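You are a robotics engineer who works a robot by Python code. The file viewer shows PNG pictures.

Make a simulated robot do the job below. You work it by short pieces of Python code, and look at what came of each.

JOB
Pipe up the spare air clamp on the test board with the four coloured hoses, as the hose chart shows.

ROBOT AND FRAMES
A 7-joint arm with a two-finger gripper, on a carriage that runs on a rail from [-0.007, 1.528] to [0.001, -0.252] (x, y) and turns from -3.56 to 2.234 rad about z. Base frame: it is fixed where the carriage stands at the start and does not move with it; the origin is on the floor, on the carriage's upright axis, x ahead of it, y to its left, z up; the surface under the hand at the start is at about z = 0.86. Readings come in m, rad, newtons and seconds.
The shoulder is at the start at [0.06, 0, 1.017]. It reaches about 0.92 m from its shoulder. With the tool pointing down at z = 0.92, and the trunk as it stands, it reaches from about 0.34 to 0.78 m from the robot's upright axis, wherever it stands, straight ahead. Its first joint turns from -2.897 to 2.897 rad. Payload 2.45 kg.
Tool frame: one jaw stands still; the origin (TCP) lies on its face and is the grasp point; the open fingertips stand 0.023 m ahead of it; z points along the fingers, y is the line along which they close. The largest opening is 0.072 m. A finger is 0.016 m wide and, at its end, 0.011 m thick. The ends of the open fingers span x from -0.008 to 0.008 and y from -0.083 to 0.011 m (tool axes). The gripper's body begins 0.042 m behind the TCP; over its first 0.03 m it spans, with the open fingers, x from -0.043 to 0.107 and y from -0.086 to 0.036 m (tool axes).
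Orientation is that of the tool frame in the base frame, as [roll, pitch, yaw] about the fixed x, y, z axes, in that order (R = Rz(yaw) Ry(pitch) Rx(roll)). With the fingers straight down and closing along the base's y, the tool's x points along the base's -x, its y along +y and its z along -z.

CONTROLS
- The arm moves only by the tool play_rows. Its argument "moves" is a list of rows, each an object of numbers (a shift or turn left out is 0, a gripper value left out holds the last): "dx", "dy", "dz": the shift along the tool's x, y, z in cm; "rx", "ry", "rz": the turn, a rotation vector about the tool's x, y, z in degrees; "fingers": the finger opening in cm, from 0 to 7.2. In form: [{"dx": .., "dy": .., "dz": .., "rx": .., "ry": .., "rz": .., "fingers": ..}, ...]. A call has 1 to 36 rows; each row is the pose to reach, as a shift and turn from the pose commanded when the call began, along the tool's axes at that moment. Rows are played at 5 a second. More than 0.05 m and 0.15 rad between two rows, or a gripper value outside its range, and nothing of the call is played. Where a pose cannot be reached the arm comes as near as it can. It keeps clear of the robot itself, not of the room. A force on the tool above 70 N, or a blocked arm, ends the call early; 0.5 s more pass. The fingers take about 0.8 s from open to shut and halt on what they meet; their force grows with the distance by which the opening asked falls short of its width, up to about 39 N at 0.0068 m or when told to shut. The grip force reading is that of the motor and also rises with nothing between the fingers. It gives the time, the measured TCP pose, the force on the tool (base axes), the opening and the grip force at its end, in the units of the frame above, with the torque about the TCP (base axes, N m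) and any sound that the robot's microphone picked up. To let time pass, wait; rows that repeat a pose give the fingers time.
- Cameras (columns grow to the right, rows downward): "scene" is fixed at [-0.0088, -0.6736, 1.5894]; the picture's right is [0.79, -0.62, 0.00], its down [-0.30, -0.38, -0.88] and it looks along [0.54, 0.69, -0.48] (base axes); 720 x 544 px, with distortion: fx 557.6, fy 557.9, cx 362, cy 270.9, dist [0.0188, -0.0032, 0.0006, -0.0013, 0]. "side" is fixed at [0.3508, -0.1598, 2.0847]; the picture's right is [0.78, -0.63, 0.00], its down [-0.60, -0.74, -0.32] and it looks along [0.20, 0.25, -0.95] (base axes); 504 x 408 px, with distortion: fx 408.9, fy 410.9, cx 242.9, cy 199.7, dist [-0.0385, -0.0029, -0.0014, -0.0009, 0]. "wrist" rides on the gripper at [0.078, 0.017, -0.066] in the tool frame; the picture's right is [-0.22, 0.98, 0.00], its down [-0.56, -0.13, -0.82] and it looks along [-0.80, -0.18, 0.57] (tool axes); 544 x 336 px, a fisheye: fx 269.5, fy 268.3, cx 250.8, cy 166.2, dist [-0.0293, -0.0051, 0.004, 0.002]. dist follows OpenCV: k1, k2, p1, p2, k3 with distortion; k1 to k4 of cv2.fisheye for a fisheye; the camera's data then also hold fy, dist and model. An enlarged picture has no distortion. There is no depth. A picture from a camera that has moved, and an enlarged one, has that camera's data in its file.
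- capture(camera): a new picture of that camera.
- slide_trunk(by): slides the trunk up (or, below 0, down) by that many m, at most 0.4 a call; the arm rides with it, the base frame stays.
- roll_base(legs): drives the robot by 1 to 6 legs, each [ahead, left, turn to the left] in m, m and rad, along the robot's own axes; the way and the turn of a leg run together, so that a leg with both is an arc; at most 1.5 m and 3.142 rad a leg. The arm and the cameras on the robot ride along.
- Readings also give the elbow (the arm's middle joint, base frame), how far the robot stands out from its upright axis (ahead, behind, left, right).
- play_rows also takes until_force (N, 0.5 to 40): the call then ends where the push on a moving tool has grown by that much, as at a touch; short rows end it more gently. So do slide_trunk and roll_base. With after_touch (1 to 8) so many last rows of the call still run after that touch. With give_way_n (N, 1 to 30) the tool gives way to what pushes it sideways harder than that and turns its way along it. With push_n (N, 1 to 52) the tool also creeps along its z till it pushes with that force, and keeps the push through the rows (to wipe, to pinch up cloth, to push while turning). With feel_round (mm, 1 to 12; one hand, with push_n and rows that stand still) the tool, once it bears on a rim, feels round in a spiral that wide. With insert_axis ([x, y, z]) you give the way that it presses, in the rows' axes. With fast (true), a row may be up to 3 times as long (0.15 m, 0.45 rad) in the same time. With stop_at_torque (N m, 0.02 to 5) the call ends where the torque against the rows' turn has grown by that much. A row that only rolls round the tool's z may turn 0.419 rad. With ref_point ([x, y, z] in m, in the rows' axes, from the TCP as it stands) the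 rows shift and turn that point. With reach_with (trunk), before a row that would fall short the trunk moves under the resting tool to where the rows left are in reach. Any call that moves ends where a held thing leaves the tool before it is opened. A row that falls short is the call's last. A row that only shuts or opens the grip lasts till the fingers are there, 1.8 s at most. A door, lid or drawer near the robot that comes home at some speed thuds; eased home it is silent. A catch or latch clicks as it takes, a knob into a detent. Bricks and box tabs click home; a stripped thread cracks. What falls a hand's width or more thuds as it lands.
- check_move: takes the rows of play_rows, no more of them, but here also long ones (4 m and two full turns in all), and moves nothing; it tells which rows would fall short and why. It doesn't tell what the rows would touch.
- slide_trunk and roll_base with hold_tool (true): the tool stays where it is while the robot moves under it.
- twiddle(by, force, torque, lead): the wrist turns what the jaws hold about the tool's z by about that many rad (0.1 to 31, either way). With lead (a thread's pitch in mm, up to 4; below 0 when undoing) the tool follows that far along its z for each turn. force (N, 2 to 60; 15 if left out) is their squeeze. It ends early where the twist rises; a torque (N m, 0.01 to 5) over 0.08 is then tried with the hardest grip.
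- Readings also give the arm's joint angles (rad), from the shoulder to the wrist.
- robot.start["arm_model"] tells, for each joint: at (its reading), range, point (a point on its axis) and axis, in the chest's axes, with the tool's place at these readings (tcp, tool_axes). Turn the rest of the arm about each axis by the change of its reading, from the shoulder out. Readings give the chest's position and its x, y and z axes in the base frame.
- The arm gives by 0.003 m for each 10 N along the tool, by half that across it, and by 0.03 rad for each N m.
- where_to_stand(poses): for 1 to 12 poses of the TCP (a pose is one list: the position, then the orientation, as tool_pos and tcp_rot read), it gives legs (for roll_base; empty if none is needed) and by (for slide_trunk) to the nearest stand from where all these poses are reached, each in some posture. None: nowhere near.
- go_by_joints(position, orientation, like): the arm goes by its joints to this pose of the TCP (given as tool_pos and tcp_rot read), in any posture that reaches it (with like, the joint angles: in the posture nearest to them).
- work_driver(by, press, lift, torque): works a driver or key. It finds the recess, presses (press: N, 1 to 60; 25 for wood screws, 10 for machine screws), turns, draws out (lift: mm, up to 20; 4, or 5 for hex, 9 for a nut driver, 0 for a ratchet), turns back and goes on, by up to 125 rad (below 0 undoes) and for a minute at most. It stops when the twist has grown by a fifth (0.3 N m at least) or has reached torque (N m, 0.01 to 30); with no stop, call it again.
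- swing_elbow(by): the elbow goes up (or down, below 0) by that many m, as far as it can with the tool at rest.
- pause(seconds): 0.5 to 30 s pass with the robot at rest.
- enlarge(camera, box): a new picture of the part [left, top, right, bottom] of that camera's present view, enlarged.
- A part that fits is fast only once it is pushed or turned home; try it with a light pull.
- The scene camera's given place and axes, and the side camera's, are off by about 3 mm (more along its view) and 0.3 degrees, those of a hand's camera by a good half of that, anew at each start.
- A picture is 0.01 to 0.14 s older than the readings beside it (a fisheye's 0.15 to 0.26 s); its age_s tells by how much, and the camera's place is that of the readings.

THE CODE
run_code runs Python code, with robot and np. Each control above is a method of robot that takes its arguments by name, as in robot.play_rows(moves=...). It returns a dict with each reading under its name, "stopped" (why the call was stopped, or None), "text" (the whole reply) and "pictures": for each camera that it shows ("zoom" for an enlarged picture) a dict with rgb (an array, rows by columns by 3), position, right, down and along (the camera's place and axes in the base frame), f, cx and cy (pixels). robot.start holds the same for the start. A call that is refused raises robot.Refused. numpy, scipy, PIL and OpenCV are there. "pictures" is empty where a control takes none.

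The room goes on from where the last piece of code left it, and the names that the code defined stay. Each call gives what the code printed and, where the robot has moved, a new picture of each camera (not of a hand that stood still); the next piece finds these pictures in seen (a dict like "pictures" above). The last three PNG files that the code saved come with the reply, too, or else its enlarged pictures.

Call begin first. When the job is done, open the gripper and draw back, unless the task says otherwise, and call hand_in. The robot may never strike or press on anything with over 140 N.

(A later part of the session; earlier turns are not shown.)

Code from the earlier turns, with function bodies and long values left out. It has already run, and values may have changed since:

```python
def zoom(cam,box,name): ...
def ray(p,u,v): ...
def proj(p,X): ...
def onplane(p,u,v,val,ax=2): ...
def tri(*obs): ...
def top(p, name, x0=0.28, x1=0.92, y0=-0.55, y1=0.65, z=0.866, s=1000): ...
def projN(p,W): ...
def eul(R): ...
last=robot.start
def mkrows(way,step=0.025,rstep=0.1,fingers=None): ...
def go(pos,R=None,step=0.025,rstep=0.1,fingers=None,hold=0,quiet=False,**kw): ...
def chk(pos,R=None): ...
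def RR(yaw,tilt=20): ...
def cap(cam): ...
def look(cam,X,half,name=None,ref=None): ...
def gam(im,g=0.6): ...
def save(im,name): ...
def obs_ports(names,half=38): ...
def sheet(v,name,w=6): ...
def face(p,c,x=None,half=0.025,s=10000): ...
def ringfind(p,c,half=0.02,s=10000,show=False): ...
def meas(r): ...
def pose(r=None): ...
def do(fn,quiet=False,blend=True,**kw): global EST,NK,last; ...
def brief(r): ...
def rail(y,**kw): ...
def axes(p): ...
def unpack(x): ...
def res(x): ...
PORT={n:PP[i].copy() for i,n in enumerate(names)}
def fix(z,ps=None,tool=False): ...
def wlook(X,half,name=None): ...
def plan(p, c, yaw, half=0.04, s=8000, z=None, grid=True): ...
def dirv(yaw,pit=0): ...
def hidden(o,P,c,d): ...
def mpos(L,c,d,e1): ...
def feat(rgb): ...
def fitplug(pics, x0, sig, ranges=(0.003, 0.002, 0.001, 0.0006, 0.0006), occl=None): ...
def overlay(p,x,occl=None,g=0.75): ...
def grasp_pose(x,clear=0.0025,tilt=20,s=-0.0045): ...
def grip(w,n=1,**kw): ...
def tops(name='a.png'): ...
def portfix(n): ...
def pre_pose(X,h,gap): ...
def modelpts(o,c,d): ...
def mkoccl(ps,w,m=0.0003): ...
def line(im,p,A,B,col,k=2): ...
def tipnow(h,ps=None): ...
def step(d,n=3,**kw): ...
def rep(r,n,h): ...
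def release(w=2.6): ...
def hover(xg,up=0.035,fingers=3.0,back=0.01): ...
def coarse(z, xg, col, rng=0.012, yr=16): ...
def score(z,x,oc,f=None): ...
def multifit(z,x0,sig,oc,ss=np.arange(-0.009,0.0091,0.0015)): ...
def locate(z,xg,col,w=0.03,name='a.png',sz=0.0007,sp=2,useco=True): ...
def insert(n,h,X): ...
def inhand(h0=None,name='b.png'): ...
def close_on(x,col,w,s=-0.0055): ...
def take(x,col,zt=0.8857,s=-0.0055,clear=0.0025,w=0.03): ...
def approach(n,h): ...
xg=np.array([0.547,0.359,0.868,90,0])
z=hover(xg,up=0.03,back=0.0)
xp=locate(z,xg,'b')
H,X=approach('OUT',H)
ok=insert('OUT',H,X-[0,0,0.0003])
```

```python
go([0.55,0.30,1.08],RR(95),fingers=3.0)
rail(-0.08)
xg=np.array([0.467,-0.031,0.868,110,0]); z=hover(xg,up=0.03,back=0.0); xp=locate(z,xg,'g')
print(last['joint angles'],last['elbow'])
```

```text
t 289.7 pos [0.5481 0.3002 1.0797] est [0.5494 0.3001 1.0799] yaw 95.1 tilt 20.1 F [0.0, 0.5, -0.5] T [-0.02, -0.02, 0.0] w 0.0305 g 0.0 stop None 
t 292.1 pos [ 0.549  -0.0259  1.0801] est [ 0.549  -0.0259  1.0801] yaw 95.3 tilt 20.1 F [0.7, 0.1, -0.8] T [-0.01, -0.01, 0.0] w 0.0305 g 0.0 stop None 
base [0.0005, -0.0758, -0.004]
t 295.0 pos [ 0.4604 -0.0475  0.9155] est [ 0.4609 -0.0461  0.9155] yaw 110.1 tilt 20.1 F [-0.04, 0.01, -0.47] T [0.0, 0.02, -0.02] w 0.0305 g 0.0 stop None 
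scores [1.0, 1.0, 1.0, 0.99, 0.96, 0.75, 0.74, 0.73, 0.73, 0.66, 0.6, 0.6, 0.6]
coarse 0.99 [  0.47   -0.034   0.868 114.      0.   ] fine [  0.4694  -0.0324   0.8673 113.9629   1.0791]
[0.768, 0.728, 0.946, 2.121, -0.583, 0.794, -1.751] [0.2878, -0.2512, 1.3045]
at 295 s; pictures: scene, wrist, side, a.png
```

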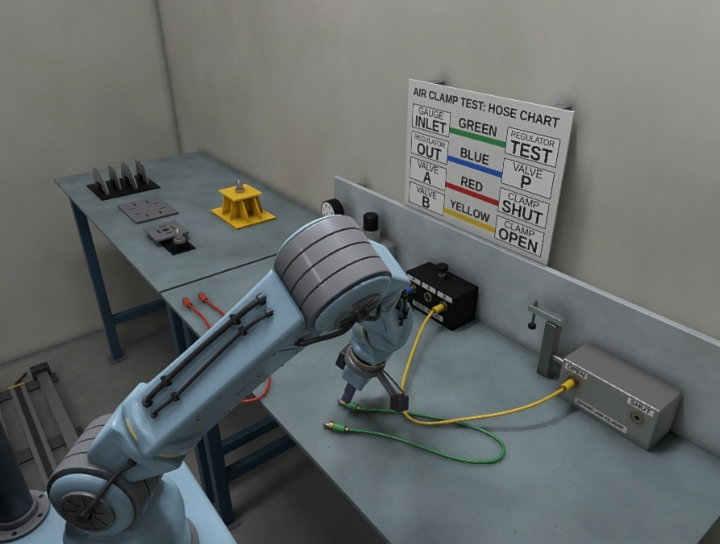

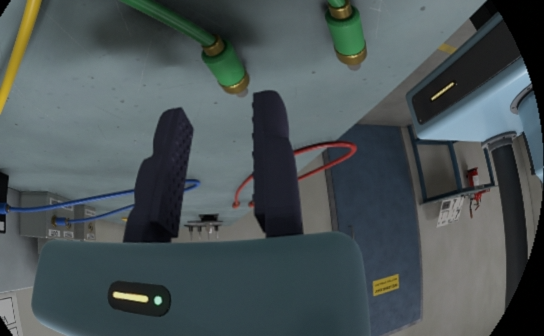

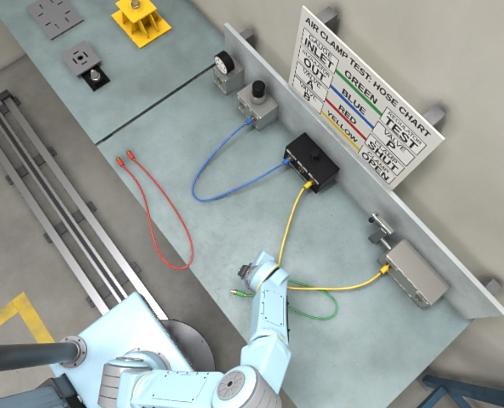

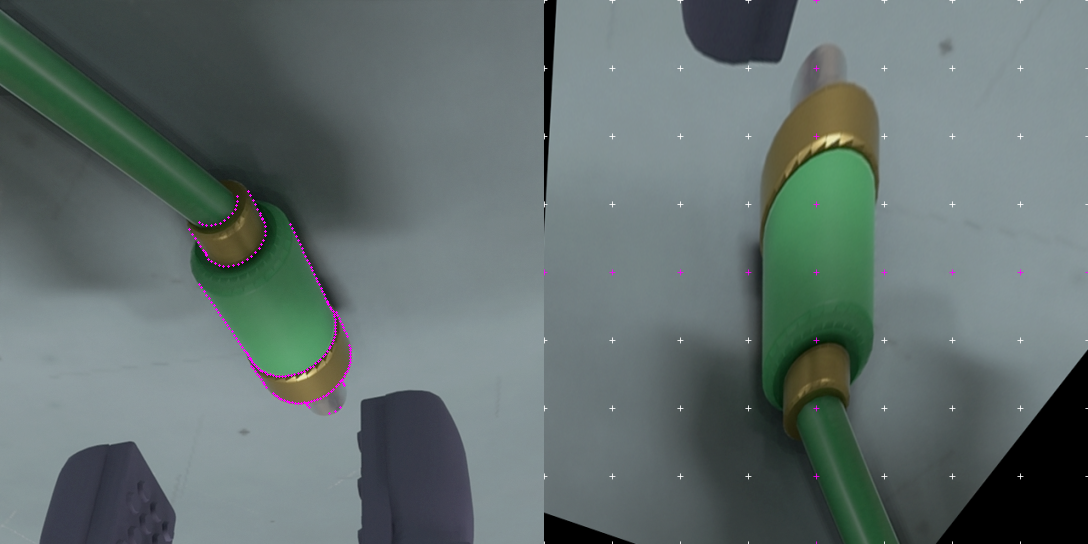

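```python
if take(xp,'g',s=-0.0045):
    p,R=pose(); go(p+[0,0,0.03],R,step=0.012,hold=2); H=inhand()
    go([0.45,0.03,0.97],RR(95),step=0.012,hold=1)
```

```text
t 297.6 pos [ 0.4665 -0.0459  0.8861] est [ 0.4651 -0.0463  0.8858] yaw 114.0 tilt 20.0 F [-0.04, 0.3, 0.19] T [0.03, 0.0, -0.02] w 0.0305 g 0.1 stop None 
scores [1.0, 0.96, 0.79, 0.76, 0.75, 0.74, 0.69, 0.67, 0.63, 0.61, 0.61, 0.6, 0.56]
coarse 0.00 [  0.4694  -0.0324   0.868  113.9629   1.0791] fine [  0.4692  -0.0359   0.8673 114.4192   0.7397]
t 298.9 pos [ 0.4673 -0.0488  0.887 ] est [ 0.4664 -0.0491  0.8858] yaw 114.3 tilt 20.0 F [-0.22, -0.05, 0.19] T [-0.04, 0.0, 0.0] w 0.0133 g 39.0 stop None 
t 299.4 pos [ 0.4673 -0.0488  0.887 ] est [ 0.4664 -0.0491  0.8858] yaw 114.3 tilt 20.0 F [0.11, 0.06, -0.02] T [0.01, -0.04, 0.0] w 0.0133 g 38.8 stop None 
t 300.5 pos [ 0.4679 -0.049   0.9153] est [ 0.4668 -0.0491  0.9157] yaw 114.3 tilt 20.0 F [-0.15, 0.23, -0.36] T [0.01, -0.01, 0.0] w 0.0133 g 39.5 stop None 
scores [0.98, 0.98, 0.98, 0.98, 0.89, 0.89, 0.62, 0.62, 0.62]
inhand [ 0.0112 -0.0065 -0.0187  0.318   1.4426] tip [ 0.0392 -0.0064 -0.018 ]
t 304.1 pos [0.4499 0.0291 0.9694] est [0.45   0.0296 0.9697] yaw 95.0 tilt 20.1 F [0.4, -0.3, -0.8] T [0.01, -0.02, 0.03] w 0.0133 g 39.0 stop None
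at 304 s; pictures: scene, wrist, side, a.png, b.png
```

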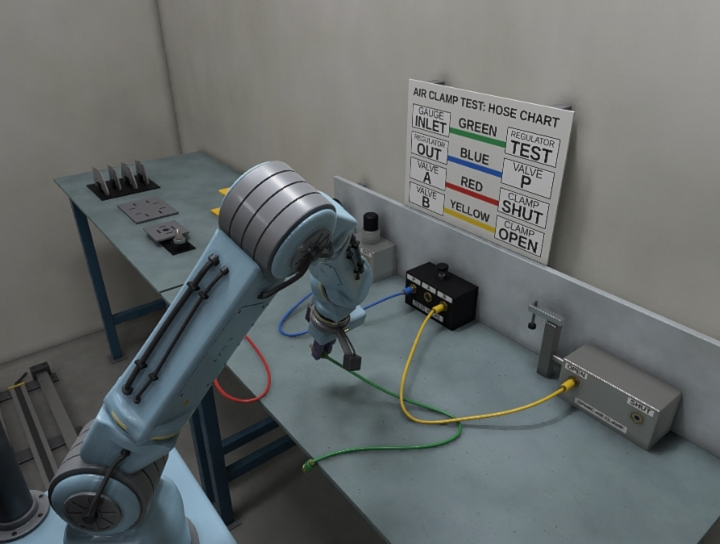

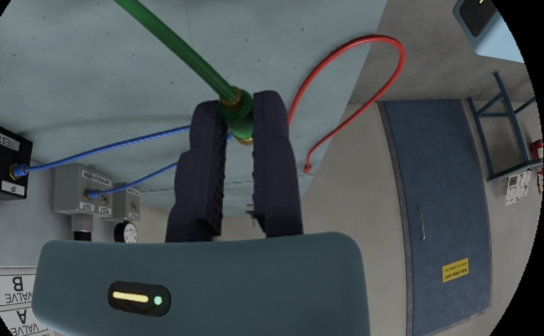

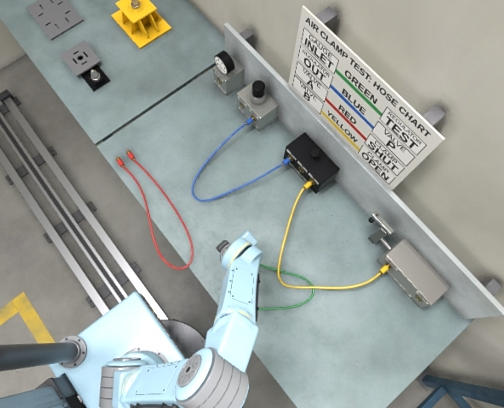

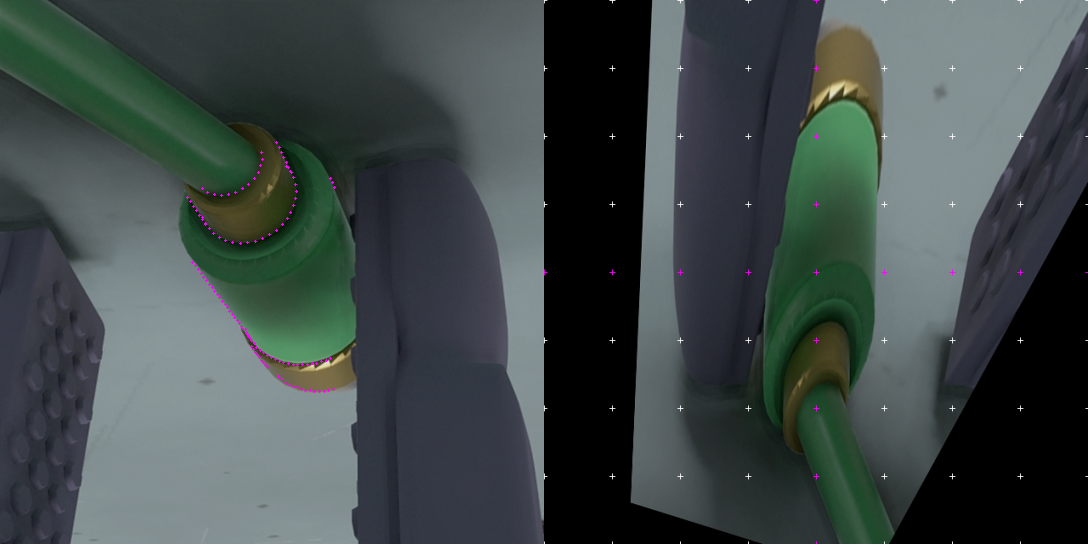

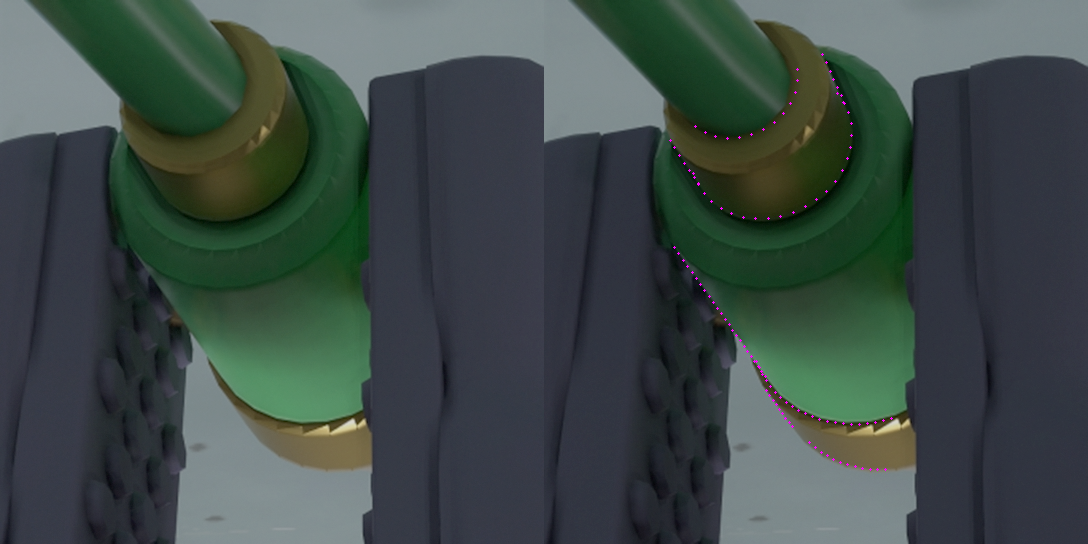

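```python
go([0.46,0.09,1.06],RR(85,30),step=0.012,hold=1)
look('scene',[0.5,-0.05,0.92],130,'a.png')
go([0.50,0.12,1.18],RR(75,40),step=0.012,hold=2)
look('scene',[0.5,-0.05,0.98],150,'b.png')
```

```text
t 309.3 pos [0.4608 0.0895 1.0607] est [0.4604 0.0897 1.0604] yaw 84.9 tilt 30.0 F [-0.5, -0.5, 0.2] T [0.0, 0.0, 0.0] w 0.0133 g 39.2 stop None 
t 312.4 pos [0.4997 0.1201 1.1802] est [0.4999 0.12   1.1801] yaw 75.1 tilt 39.9 F [0.11, -0.09, -0.18] T [-0.05, 0.03, 0.01] w 0.0133 g 38.9 stop None
at 313 s; pictures: scene, wrist, side, a.png, b.png
```

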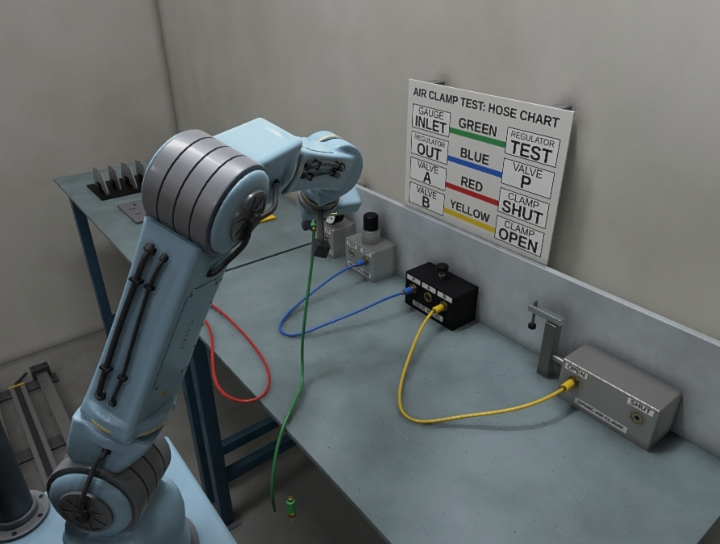

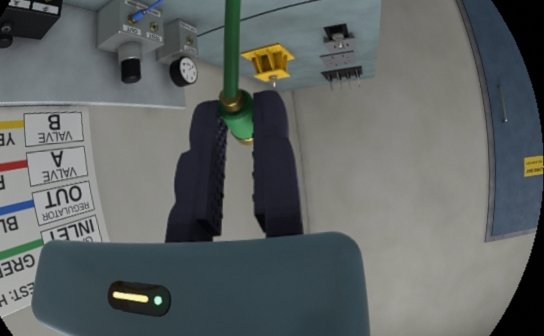

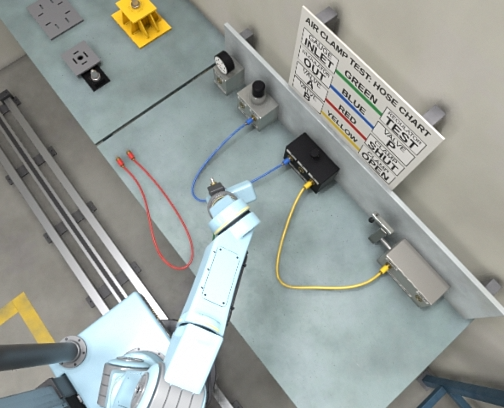

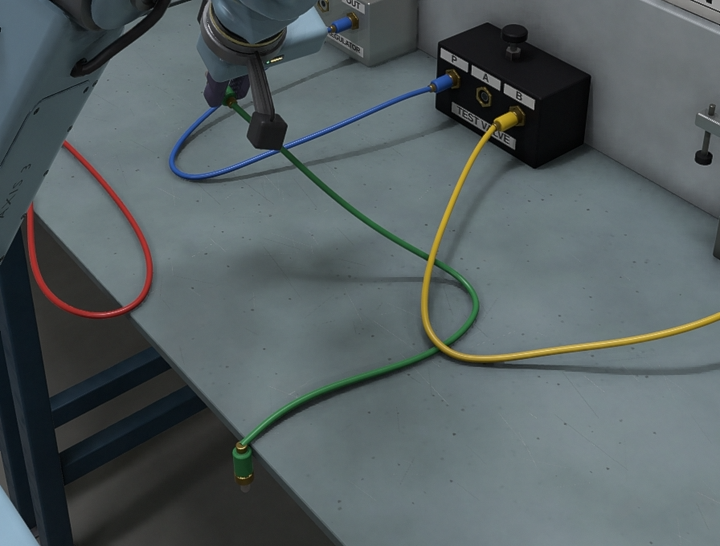

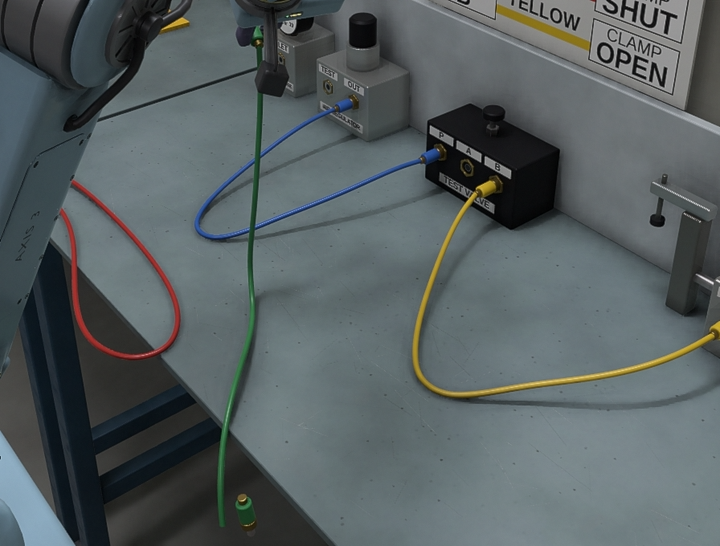

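```python
def zm(cam,box,name): return zoom(cam,box,name)
r=do(robot.pause,seconds=1.5); zm('scene',[240,440,340,544],'a.png')
r=do(robot.pause,seconds=3); zm('scene',[240,440,340,544],'b.png'); print(r['text'])
```

```text
t 316.8 pos [0.4996 0.12   1.1798] est [0.4999 0.12   1.1801] yaw 75.1 tilt 39.9 F [-0.38, -0.02, -0.87] T [0.01, 0.02, 0.0] w 0.0133 g 38.7 stop None 
t 320.3 pos [0.4996 0.12   1.1798] est [0.4999 0.12   1.1801] yaw 75.1 tilt 39.9 F [-0.25, -0.08, -0.74] T [0.02, 0.02, 0.0] w 0.0133 g 39.4 stop None 
time: 320.3
tool_pos: [0.4996, 0.12, 1.1798]
tcp_rot: [-3.137, 0.697, -1.828]
force: [-0.7, 0.2, -0.6]
mean force: [-0.25, -0.08, -0.74]
wrist_torque: [0.02, 0.02, 0.0]
gripper_width: 0.0133
grasp_force: 39.4
joint angles: [0.794, 0.391, 1.307, 1.808, -0.019, 0.904, -1.269]
elbow: [0.1981, -0.1706, 1.389]
trunk travel left (down, up): [-0.499, 0.091]
robot x, y, heading: [0.0019, -0.0802, -0.002]
stands out: [0.572, 0.228, 1.815, 0.386]
chest position: [0.0004, -0.0771, 1.0157]
chest axes: [[1.0, 0.0006, 0.0], [-0.0006, 1.0, 0.0], [0.0, 0.0, 1.0]]
at 321 s; pictures: scene, wrist, side, a.png, b.png
```

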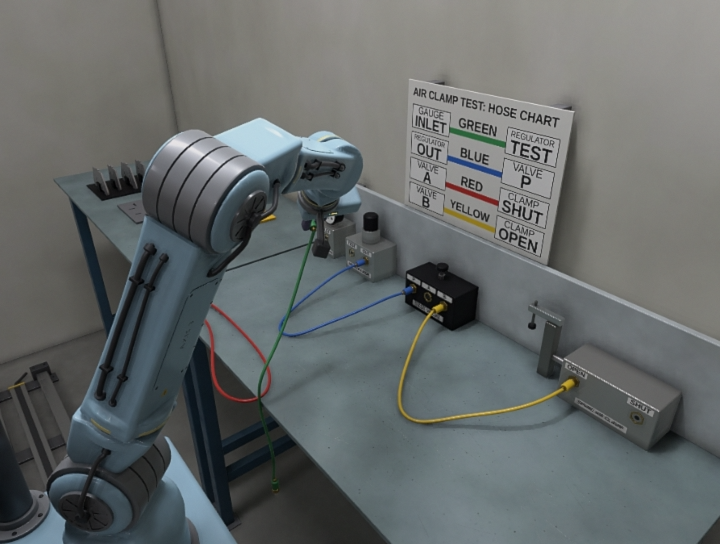

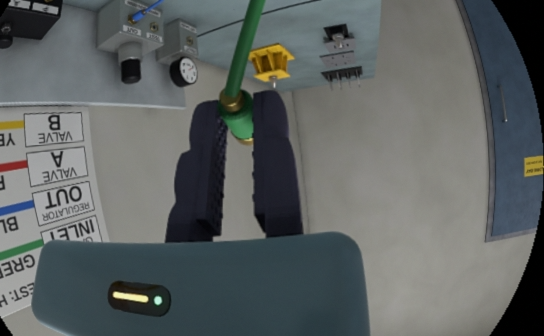

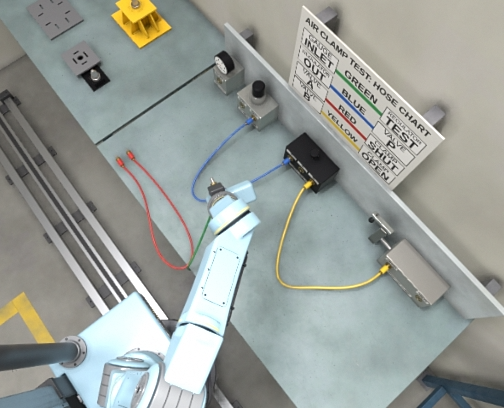

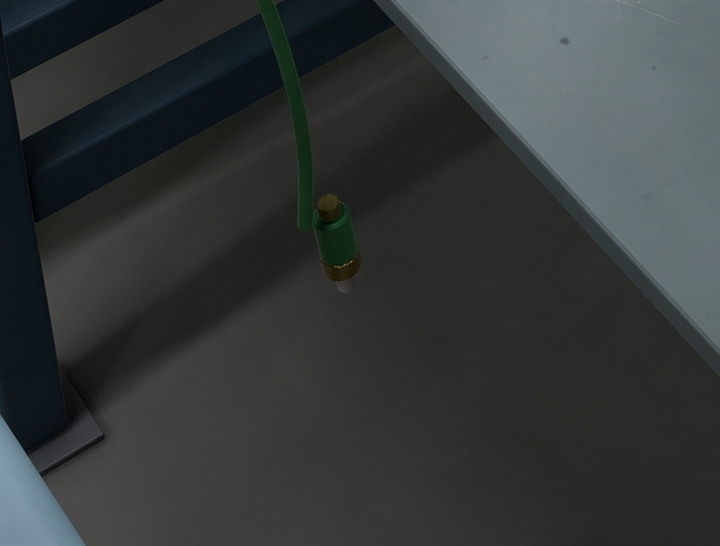

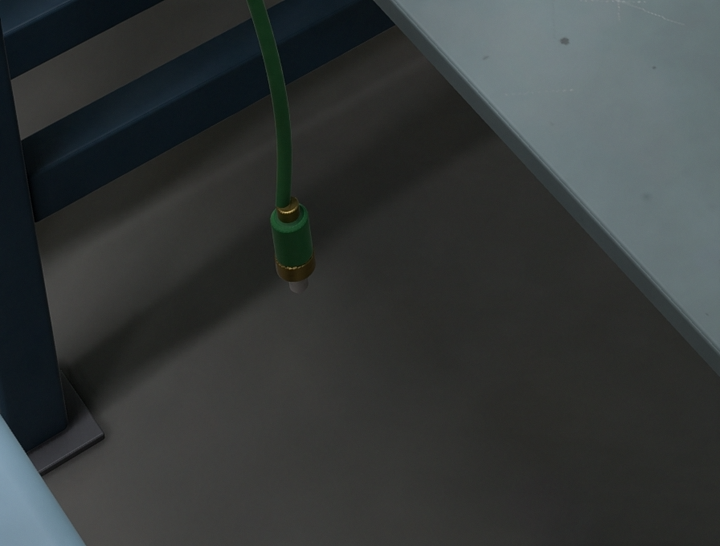

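```python
print(robot.check_move(moves=mkrows([([0.50,0.02,1.28],RR(60,50)),([0.54,0.0,1.45],RR(45,65)),([0.56,0.0,1.58],RR(40,70)),([0.64,0.02,1.58],RR(40,70))],0.05,0.15))['text'])
go([0.50,0.02,1.28],RR(60,50),step=0.012)
go([0.52,0.0,1.45],RR(45,65),step=0.010)
do(robot.pause,seconds=1.0); print(last['joint angles'],last['elbow'])
```

```text
would fall short: row 11, 12 (row 11: the arm is stretched; short by 0.027 m and 0.0 rad; the last pose is in reach with the trunk moved by 0.05 m; with reach_with the robot looks for a place from which the rows are in reach)
t 323.7 pos [0.5014 0.0218 1.2812] est [0.5007 0.0209 1.2806] yaw 59.9 tilt 49.8 F [0.6, 0.7, -0.7] T [-0.01, -0.01, -0.04] w 0.0133 g 38.7 stop None 
t 327.9 pos [ 0.5179 -0.0005  1.4508] est [ 0.519  -0.0002  1.4504] yaw 45.0 tilt 65.1 F [0.9, -0.9, -0.9] T [-0.01, 0.03, -0.02] w 0.0133 g 39.0 stop None 
t 329.0 pos [ 0.5174 -0.0004  1.4506] est [ 0.519  -0.0002  1.4504] yaw 45.0 tilt 65.1 F [-0.13, 0.03, -0.58] T [0.0, 0.01, 0.04] w 0.0133 g 39.4 stop None 
[1.587, 0.213, 1.778, 1.374, 0.25, 1.07, -1.11] [0.0943, -0.1562, 1.4178]
at 329 s; pictures: scene, wrist, side
```

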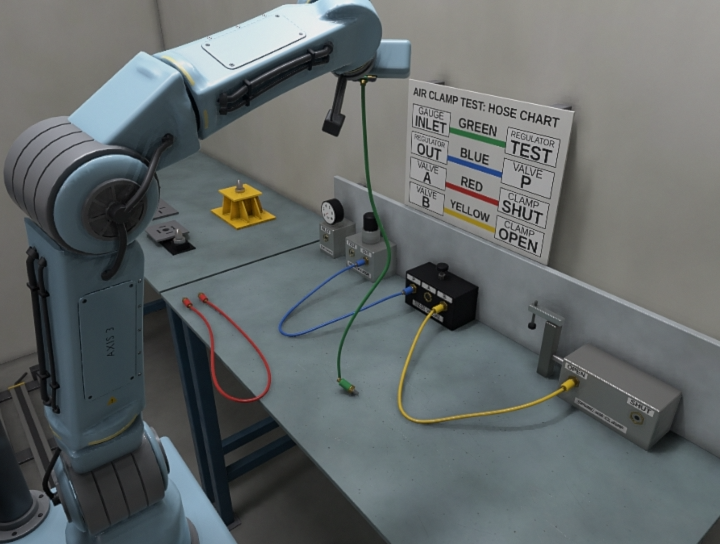

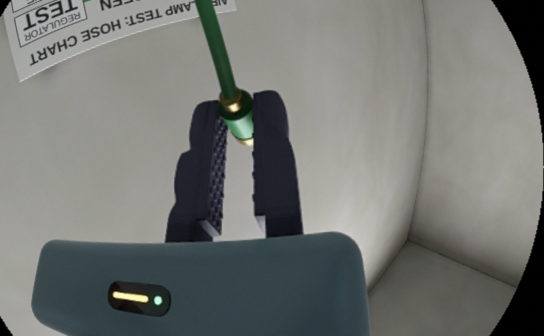

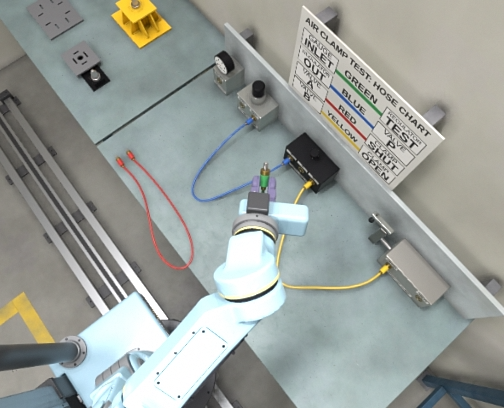

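```python
do(robot.slide_trunk,by=0.08)
go([0.55,0.0,1.57],RR(45,65),step=0.008)
do(robot.pause,seconds=2)
look('scene',[0.53,0.0,0.95],110,'a.png')
rail(0.42,until_force=15)
do(robot.pause,seconds=3); print(last['joint angles'],last['elbow'],last['trunk travel left (down, up)'])
```

```text
t 333.3 pos [ 0.5164 -0.0005  1.5293] est [ 0.5164 -0.0005  1.5293] yaw 45.0 tilt 65.2 F [-0.3, 0.1, -1.2] T [0.0, 0.03, 0.05] w 0.0133 g 38.8 stop None 
t 335.4 pos [ 0.5506 -0.0008  1.5718] est [ 0.5503 -0.0004  1.5709] yaw 45.0 tilt 65.2 F [-0.3, 0.1, -0.4] T [0.0, 0.0, -0.01] w 0.0133 g 39.0 stop None 
t 337.5 pos [ 0.5505 -0.0008  1.5718] est [ 0.5503 -0.0004  1.5709] yaw 45.0 tilt 65.2 F [-0.13, 0.05, -0.67] T [0.0, 0.02, -0.01] w 0.0133 g 39.0 stop None 
t 348.6 pos [0.5498 0.5032 1.5703] est [0.5498 0.5032 1.5703] yaw 45.2 tilt 65.2 F [0.3, 0.5, -0.8] T [0.01, 0.02, 0.03] w 0.0133 g 38.8 stop None 
base [0.0019, 0.427, -0.002]
t 351.8 pos [0.5496 0.5033 1.5704] est [0.5498 0.5032 1.5703] yaw 45.2 tilt 65.2 F [-0.1, 0.0, -0.71] T [0.02, 0.01, -0.02] w 0.0133 g 38.8 stop None 
[1.019, 0.281, 1.342, 1.073, 0.005, 1.206, -0.974] [0.1536, 0.3441, 1.481] [-0.579, 0.011]
at 352 s; pictures: scene, wrist, side, a.png
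```

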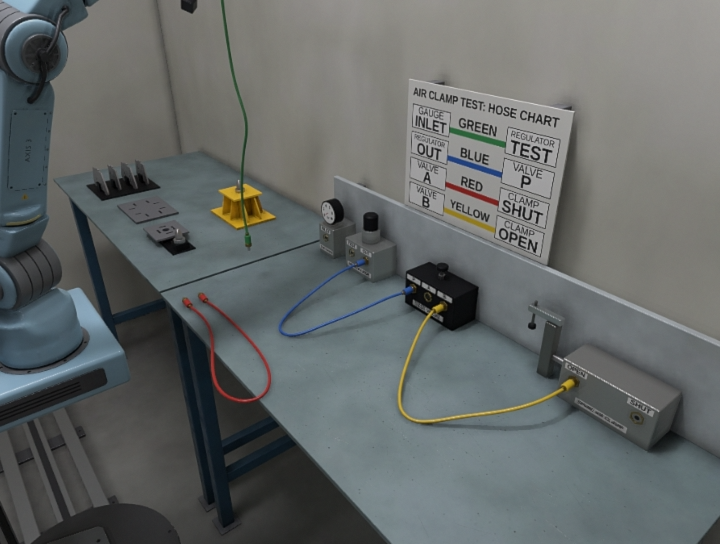

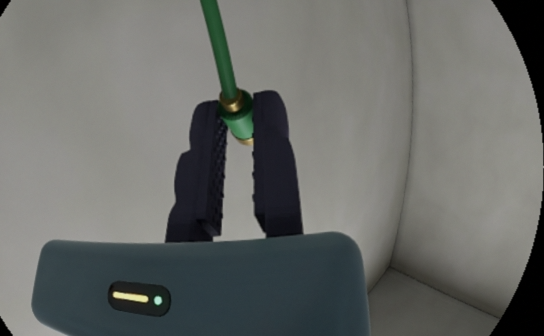

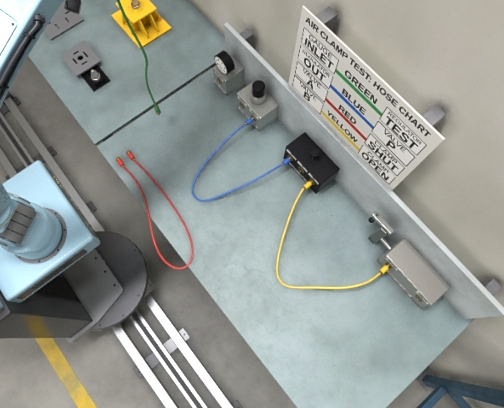

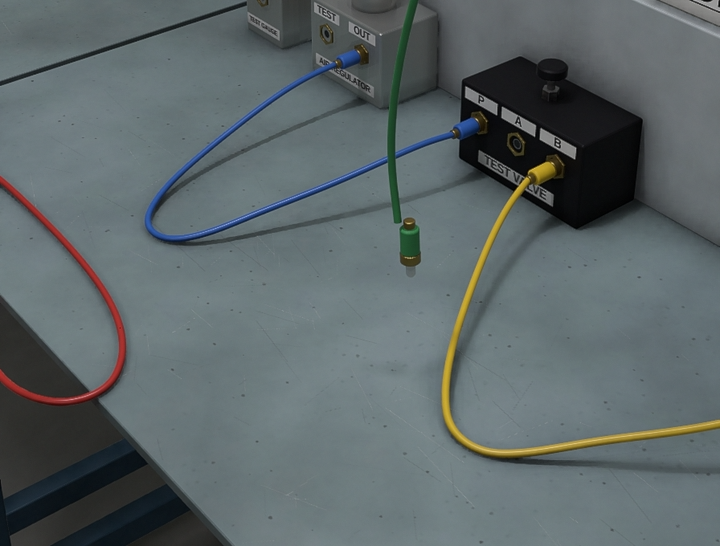

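```python
print(tri((seen['scene'],248,243),(seen['side'],157,110)))
go([0.62,0.56,1.535],RR(45,65),step=0.006)
do(robot.pause,seconds=3)
a=cap('scene'); b=cap('side')
look('scene',[0.62,0.55,0.9],60,'a.png'); look('side',[0.62,0.55,0.9],50,'b.png')
```

```text
(array([0.5603, 0.5237, 0.9687]), [0.001, 0.001])
t 355.7 pos [0.6199 0.56   1.5363] est [0.62   0.56   1.5356] yaw 45.2 tilt 65.1 F [0.7, -0.3, -0.6] T [0.0, 0.01, -0.01] w 0.0133 g 39.2 stop None 
t 358.8 pos [0.6198 0.5601 1.5362] est [0.62   0.56   1.5356] yaw 45.0 tilt 65.3 F [0.01, -0.03, -0.65] T [-0.03, 0.03, -0.01] w 0.0133 g 39.0 stop None
at 359 s; pictures: scene, wrist, side, a.png, b.png
```

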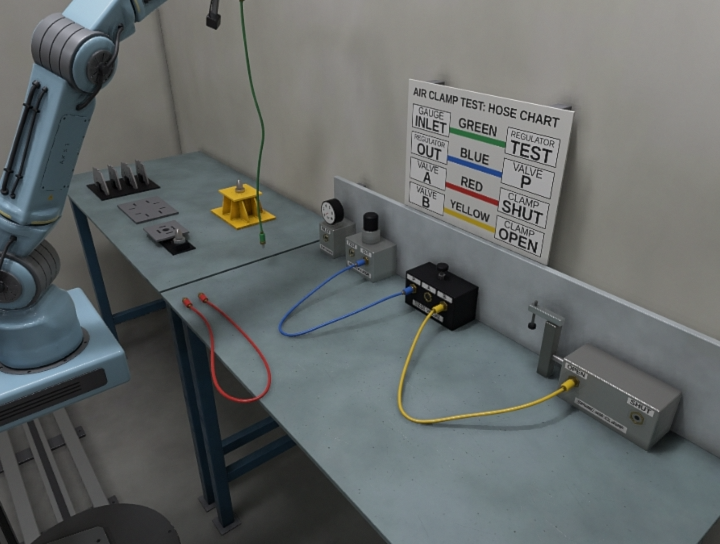

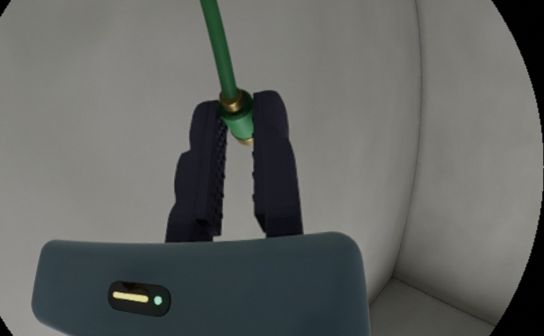

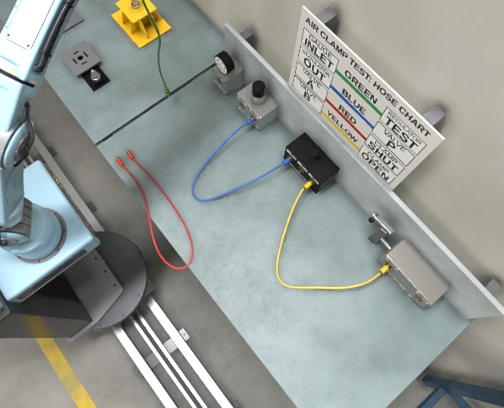

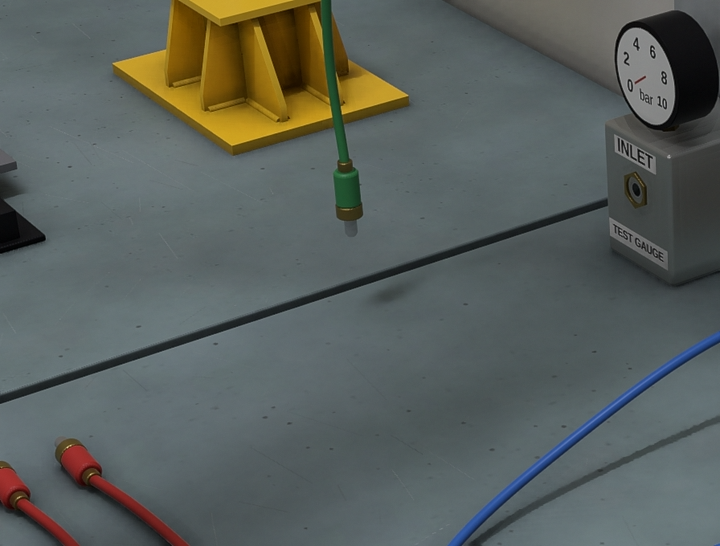

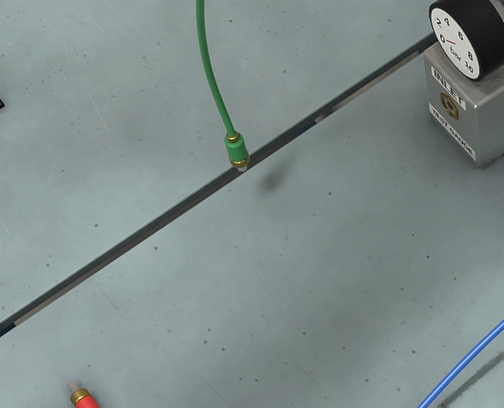

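```python
go([0.645,0.545,1.51],RR(5,62),step=0.005,rstep=0.04)
do(robot.pause,seconds=3)
go([0.645,0.54,1.485],RR(5,62),step=0.004,quiet=True)
go([0.62,0.48,1.44],RR(5,58),step=0.006,quiet=True)
go([0.60,0.43,1.36],RR(0,52),step=0.008,hold=2)
look('scene',[0.6,0.5,0.93],90,'a.png')
```

```text
t 363.1 pos [0.6437 0.5442 1.5086] est [0.6446 0.5447 1.5095] yaw 4.7 tilt 62.1 F [0.0, 1.3, -0.5] T [0.03, -0.01, -0.01] w 0.0133 g 38.9 stop None 
t 366.2 pos [0.6436 0.5441 1.5088] est [0.6446 0.5447 1.5095] yaw 4.8 tilt 62.1 F [-0.08, -0.17, -0.81] T [0.0, 0.01, -0.04] w 0.0133 g 39.2 stop None 
t 374.3 pos [0.5993 0.4279 1.3611] est [0.5997 0.4289 1.3605] yaw -0.2 tilt 52.3 F [-0.09, -0.29, -0.69] T [-0.04, 0.0, 0.02] w 0.0133 g 39.0 stop None
at 375 s; pictures: scene, wrist, side, a.png
```

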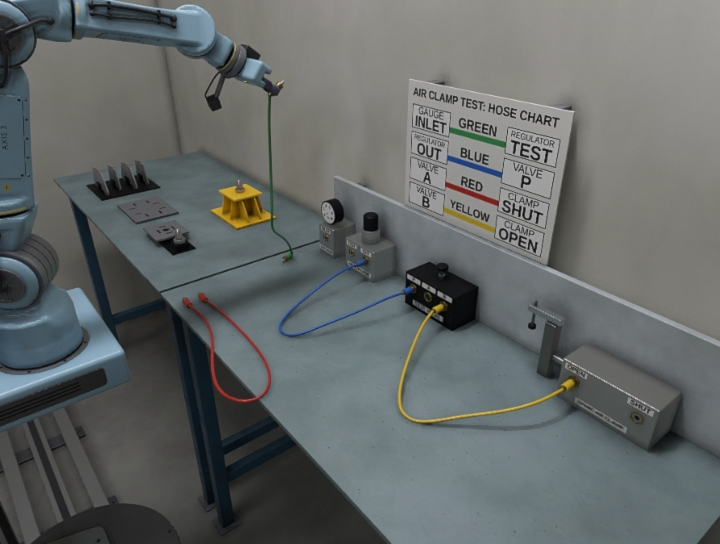

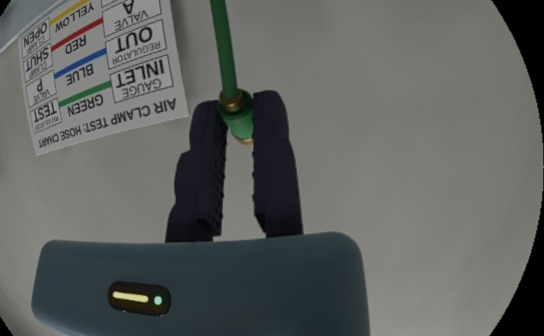

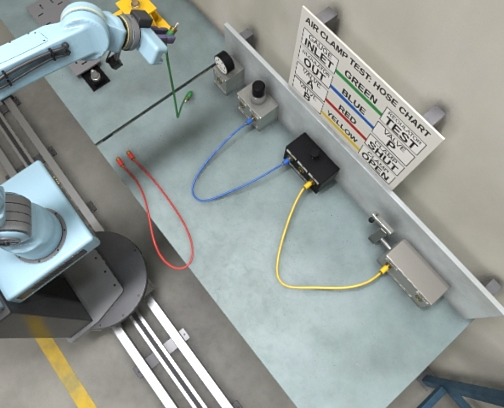

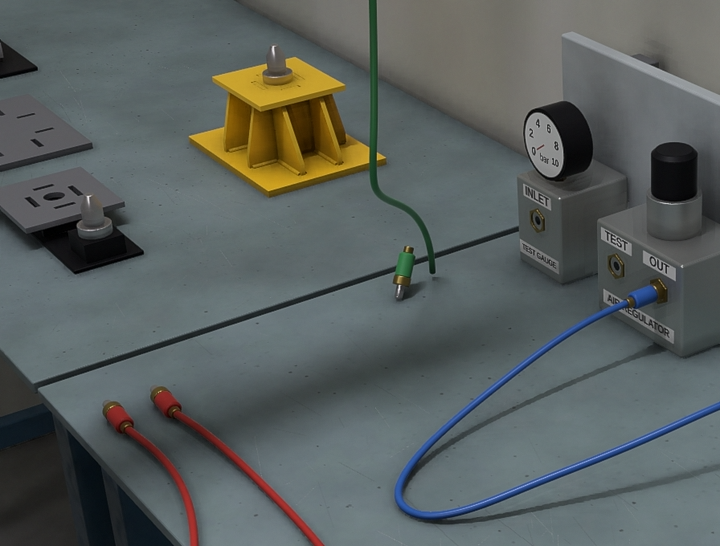

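```python
do(robot.pause,seconds=3)
za=look('scene',[0.6,0.5,0.93],90,'a.png'); zb=look('side',[0.62,0.47,0.95],70,'b.png')
```

```text
t 380.2 pos [0.5993 0.4279 1.3614] est [0.5997 0.4289 1.3605] yaw -0.2 tilt 52.3 F [-0.01, -0.01, -0.52] T [0.05, 0.02, 0.01] w 0.0133 g 38.8 stop None
at 381 s; pictures: scene, wrist, side, a.png, b.png
```

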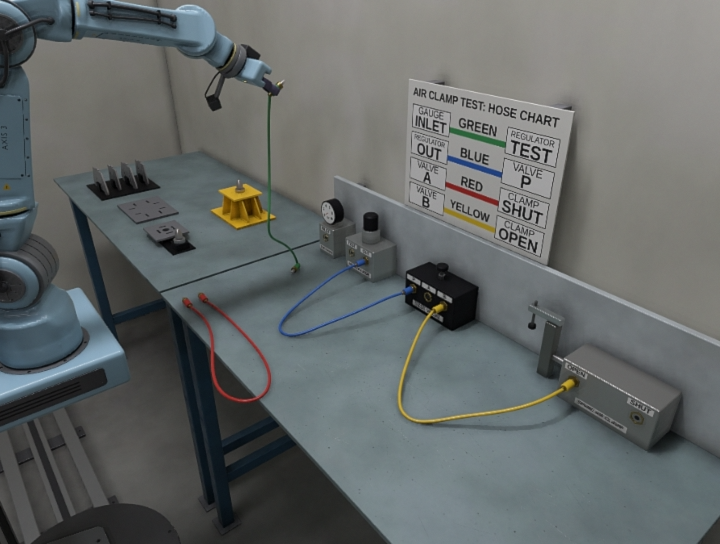

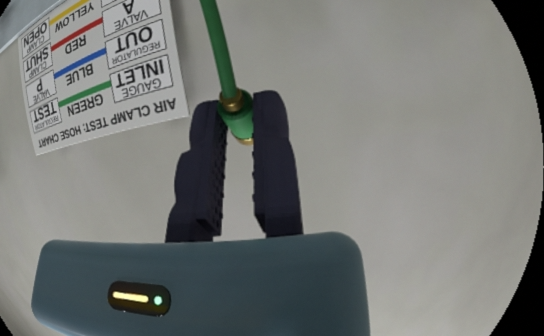

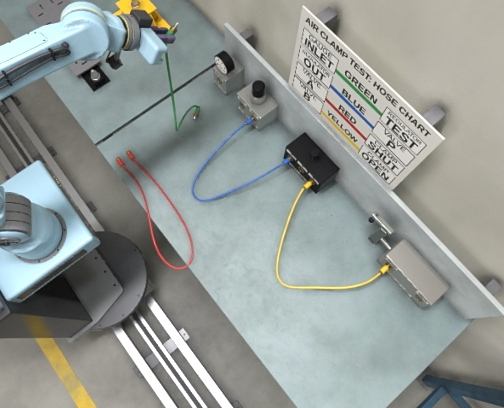

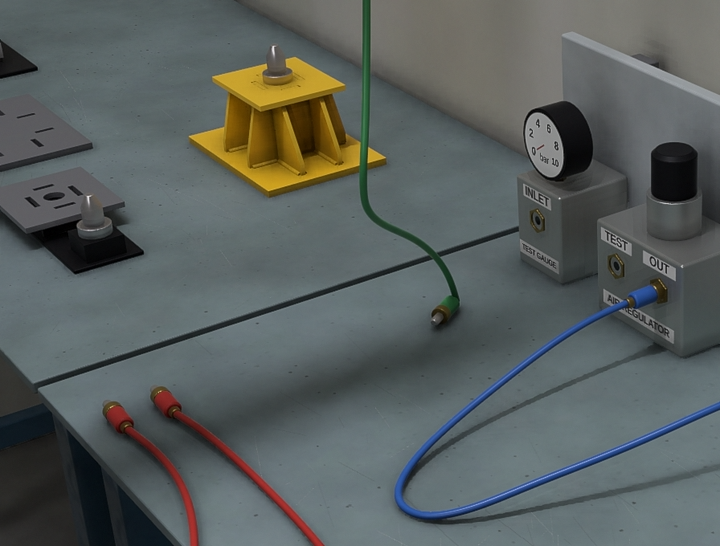

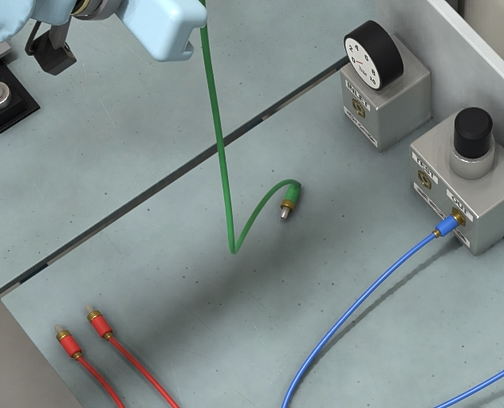

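```python
go([0.62,0.47,1.45],RR(0,60),step=0.008,quiet=True)
go([0.635,0.53,1.52],RR(0,62),step=0.006,quiet=True)
go([0.655,0.56,1.51],RR(0,62),step=0.003)
do(robot.pause,seconds=5)
look('scene',[0.65,0.54,0.9],60,'b.png')
go([0.655,0.56,1.483],RR(0,62),step=0.004,quiet=True)
go([0.62,0.47,1.472],RR(0,62),step=0.006,quiet=True)
go([0.58,0.37,1.435],RR(0,60),step=0.008,quiet=True)
go([0.56,0.30,1.37],RR(0,55),step=0.008,quiet=True)
do(robot.pause,seconds=2)
za=look('scene',[0.6,0.5,0.93],90,'a.png')
```

```text
t 392.3 pos [0.6551 0.5603 1.5124] est [0.655  0.5601 1.5108] yaw 0.0 tilt 62.1 F [-0.4, 0.1, -0.7] T [-0.03, 0.02, 0.01] w 0.0133 g 38.8 stop None 
t 397.4 pos [0.6552 0.5603 1.5122] est [0.655  0.5601 1.5108] yaw 0.0 tilt 62.1 F [-0.02, 0.05, -0.83] T [0.0, 0.0, 0.01] w 0.0133 g 39.7 stop None 
t 411.7 pos [0.5599 0.2999 1.3681] est [0.5601 0.2998 1.3691] yaw 0.2 tilt 55.2 F [-0.21, -0.02, -0.5] T [0.01, 0.01, -0.01] w 0.0133 g 39.0 stop None
at 412 s; pictures: scene, wrist, side, b.png, a.png
```

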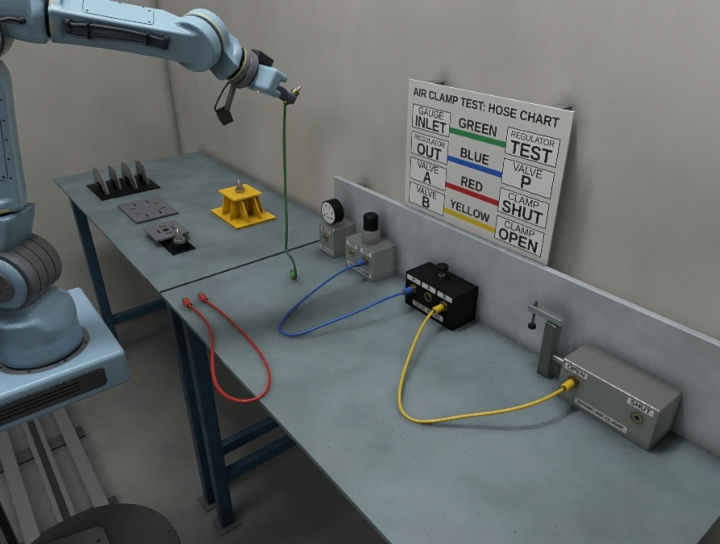

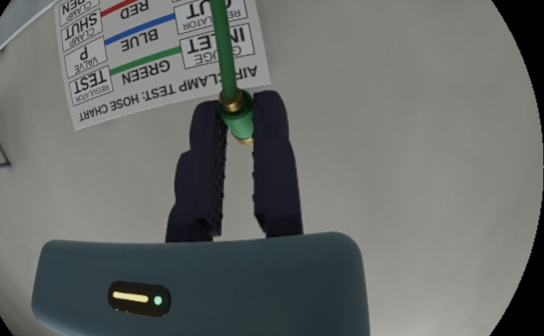

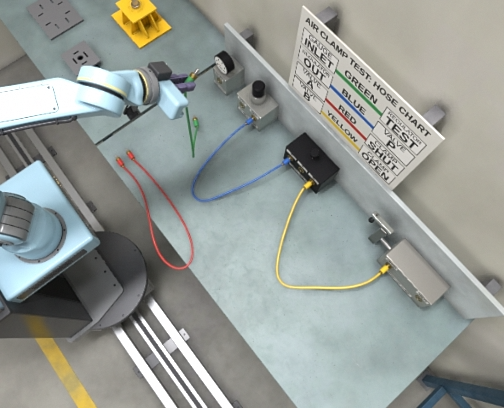

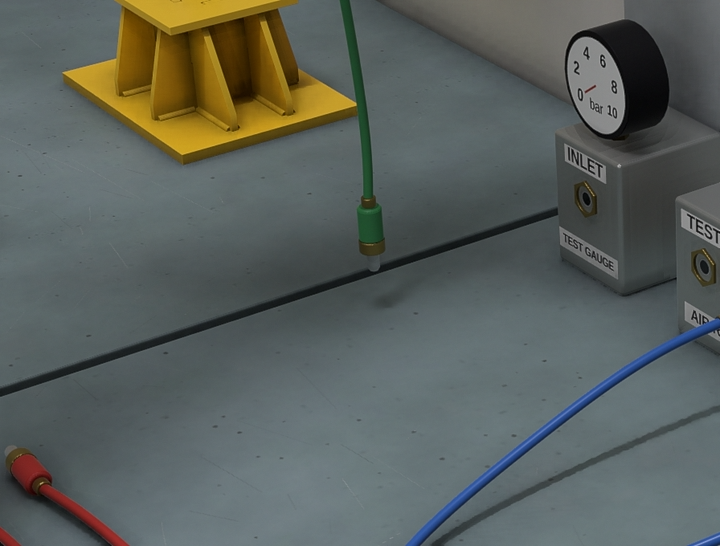

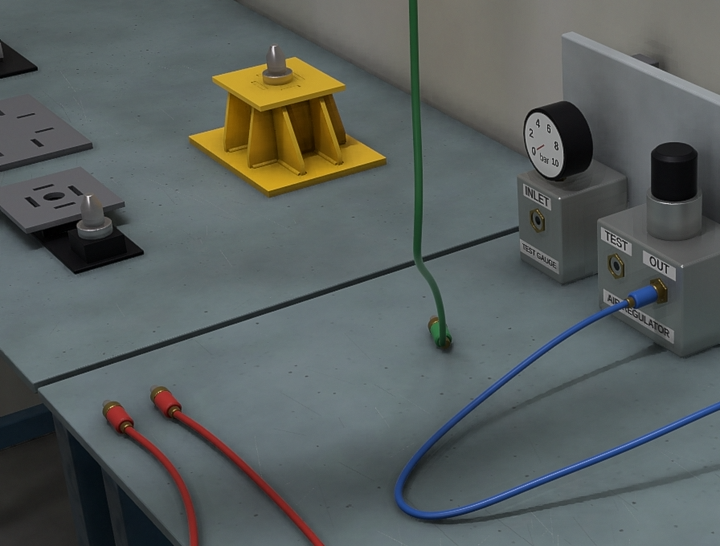

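```python
go([0.55,0.28,1.28],RR(0,48),step=0.008,quiet=True)
go([0.58,0.30,1.18],RR(0,38),step=0.008,hold=3)
look('scene',[0.58,0.4,0.95],110,'a.png')
go([0.66,0.37,1.08],RR(0,27),step=0.008,hold=3)
do(robot.pause,seconds=1.5)
look('scene',[0.58,0.4,0.93],110,'b.png'); print(last['joint angles'],last['elbow'])
```

```text
t 420.8 pos [0.5789 0.3014 1.182 ] est [0.5795 0.3007 1.181 ] yaw -0.1 tilt 38.2 F [0.26, -0.15, -0.6] T [-0.02, 0.0, -0.01] w 0.0133 g 38.7 stop None 
t 425.9 pos [0.6587 0.3702 1.0796] est [0.6594 0.3701 1.0798] yaw -0.1 tilt 27.1 F [-0.11, 0.14, -0.25] T [0.03, 0.0, -0.01] w 0.0133 g 38.4 stop None 
t 427.4 pos [0.6588 0.3702 1.0794] est [0.6594 0.3701 1.0798] yaw -0.1 tilt 27.1 F [-0.01, 0.04, -0.47] T [-0.01, 0.03, 0.0] w 0.0133 g 38.6 stop None 
[0.164, 0.56, 0.077, 1.709, -0.099, 0.469, -0.244] [0.3034, 0.39, 1.42]
at 427 s; pictures: scene, wrist, side, a.png, b.png
```

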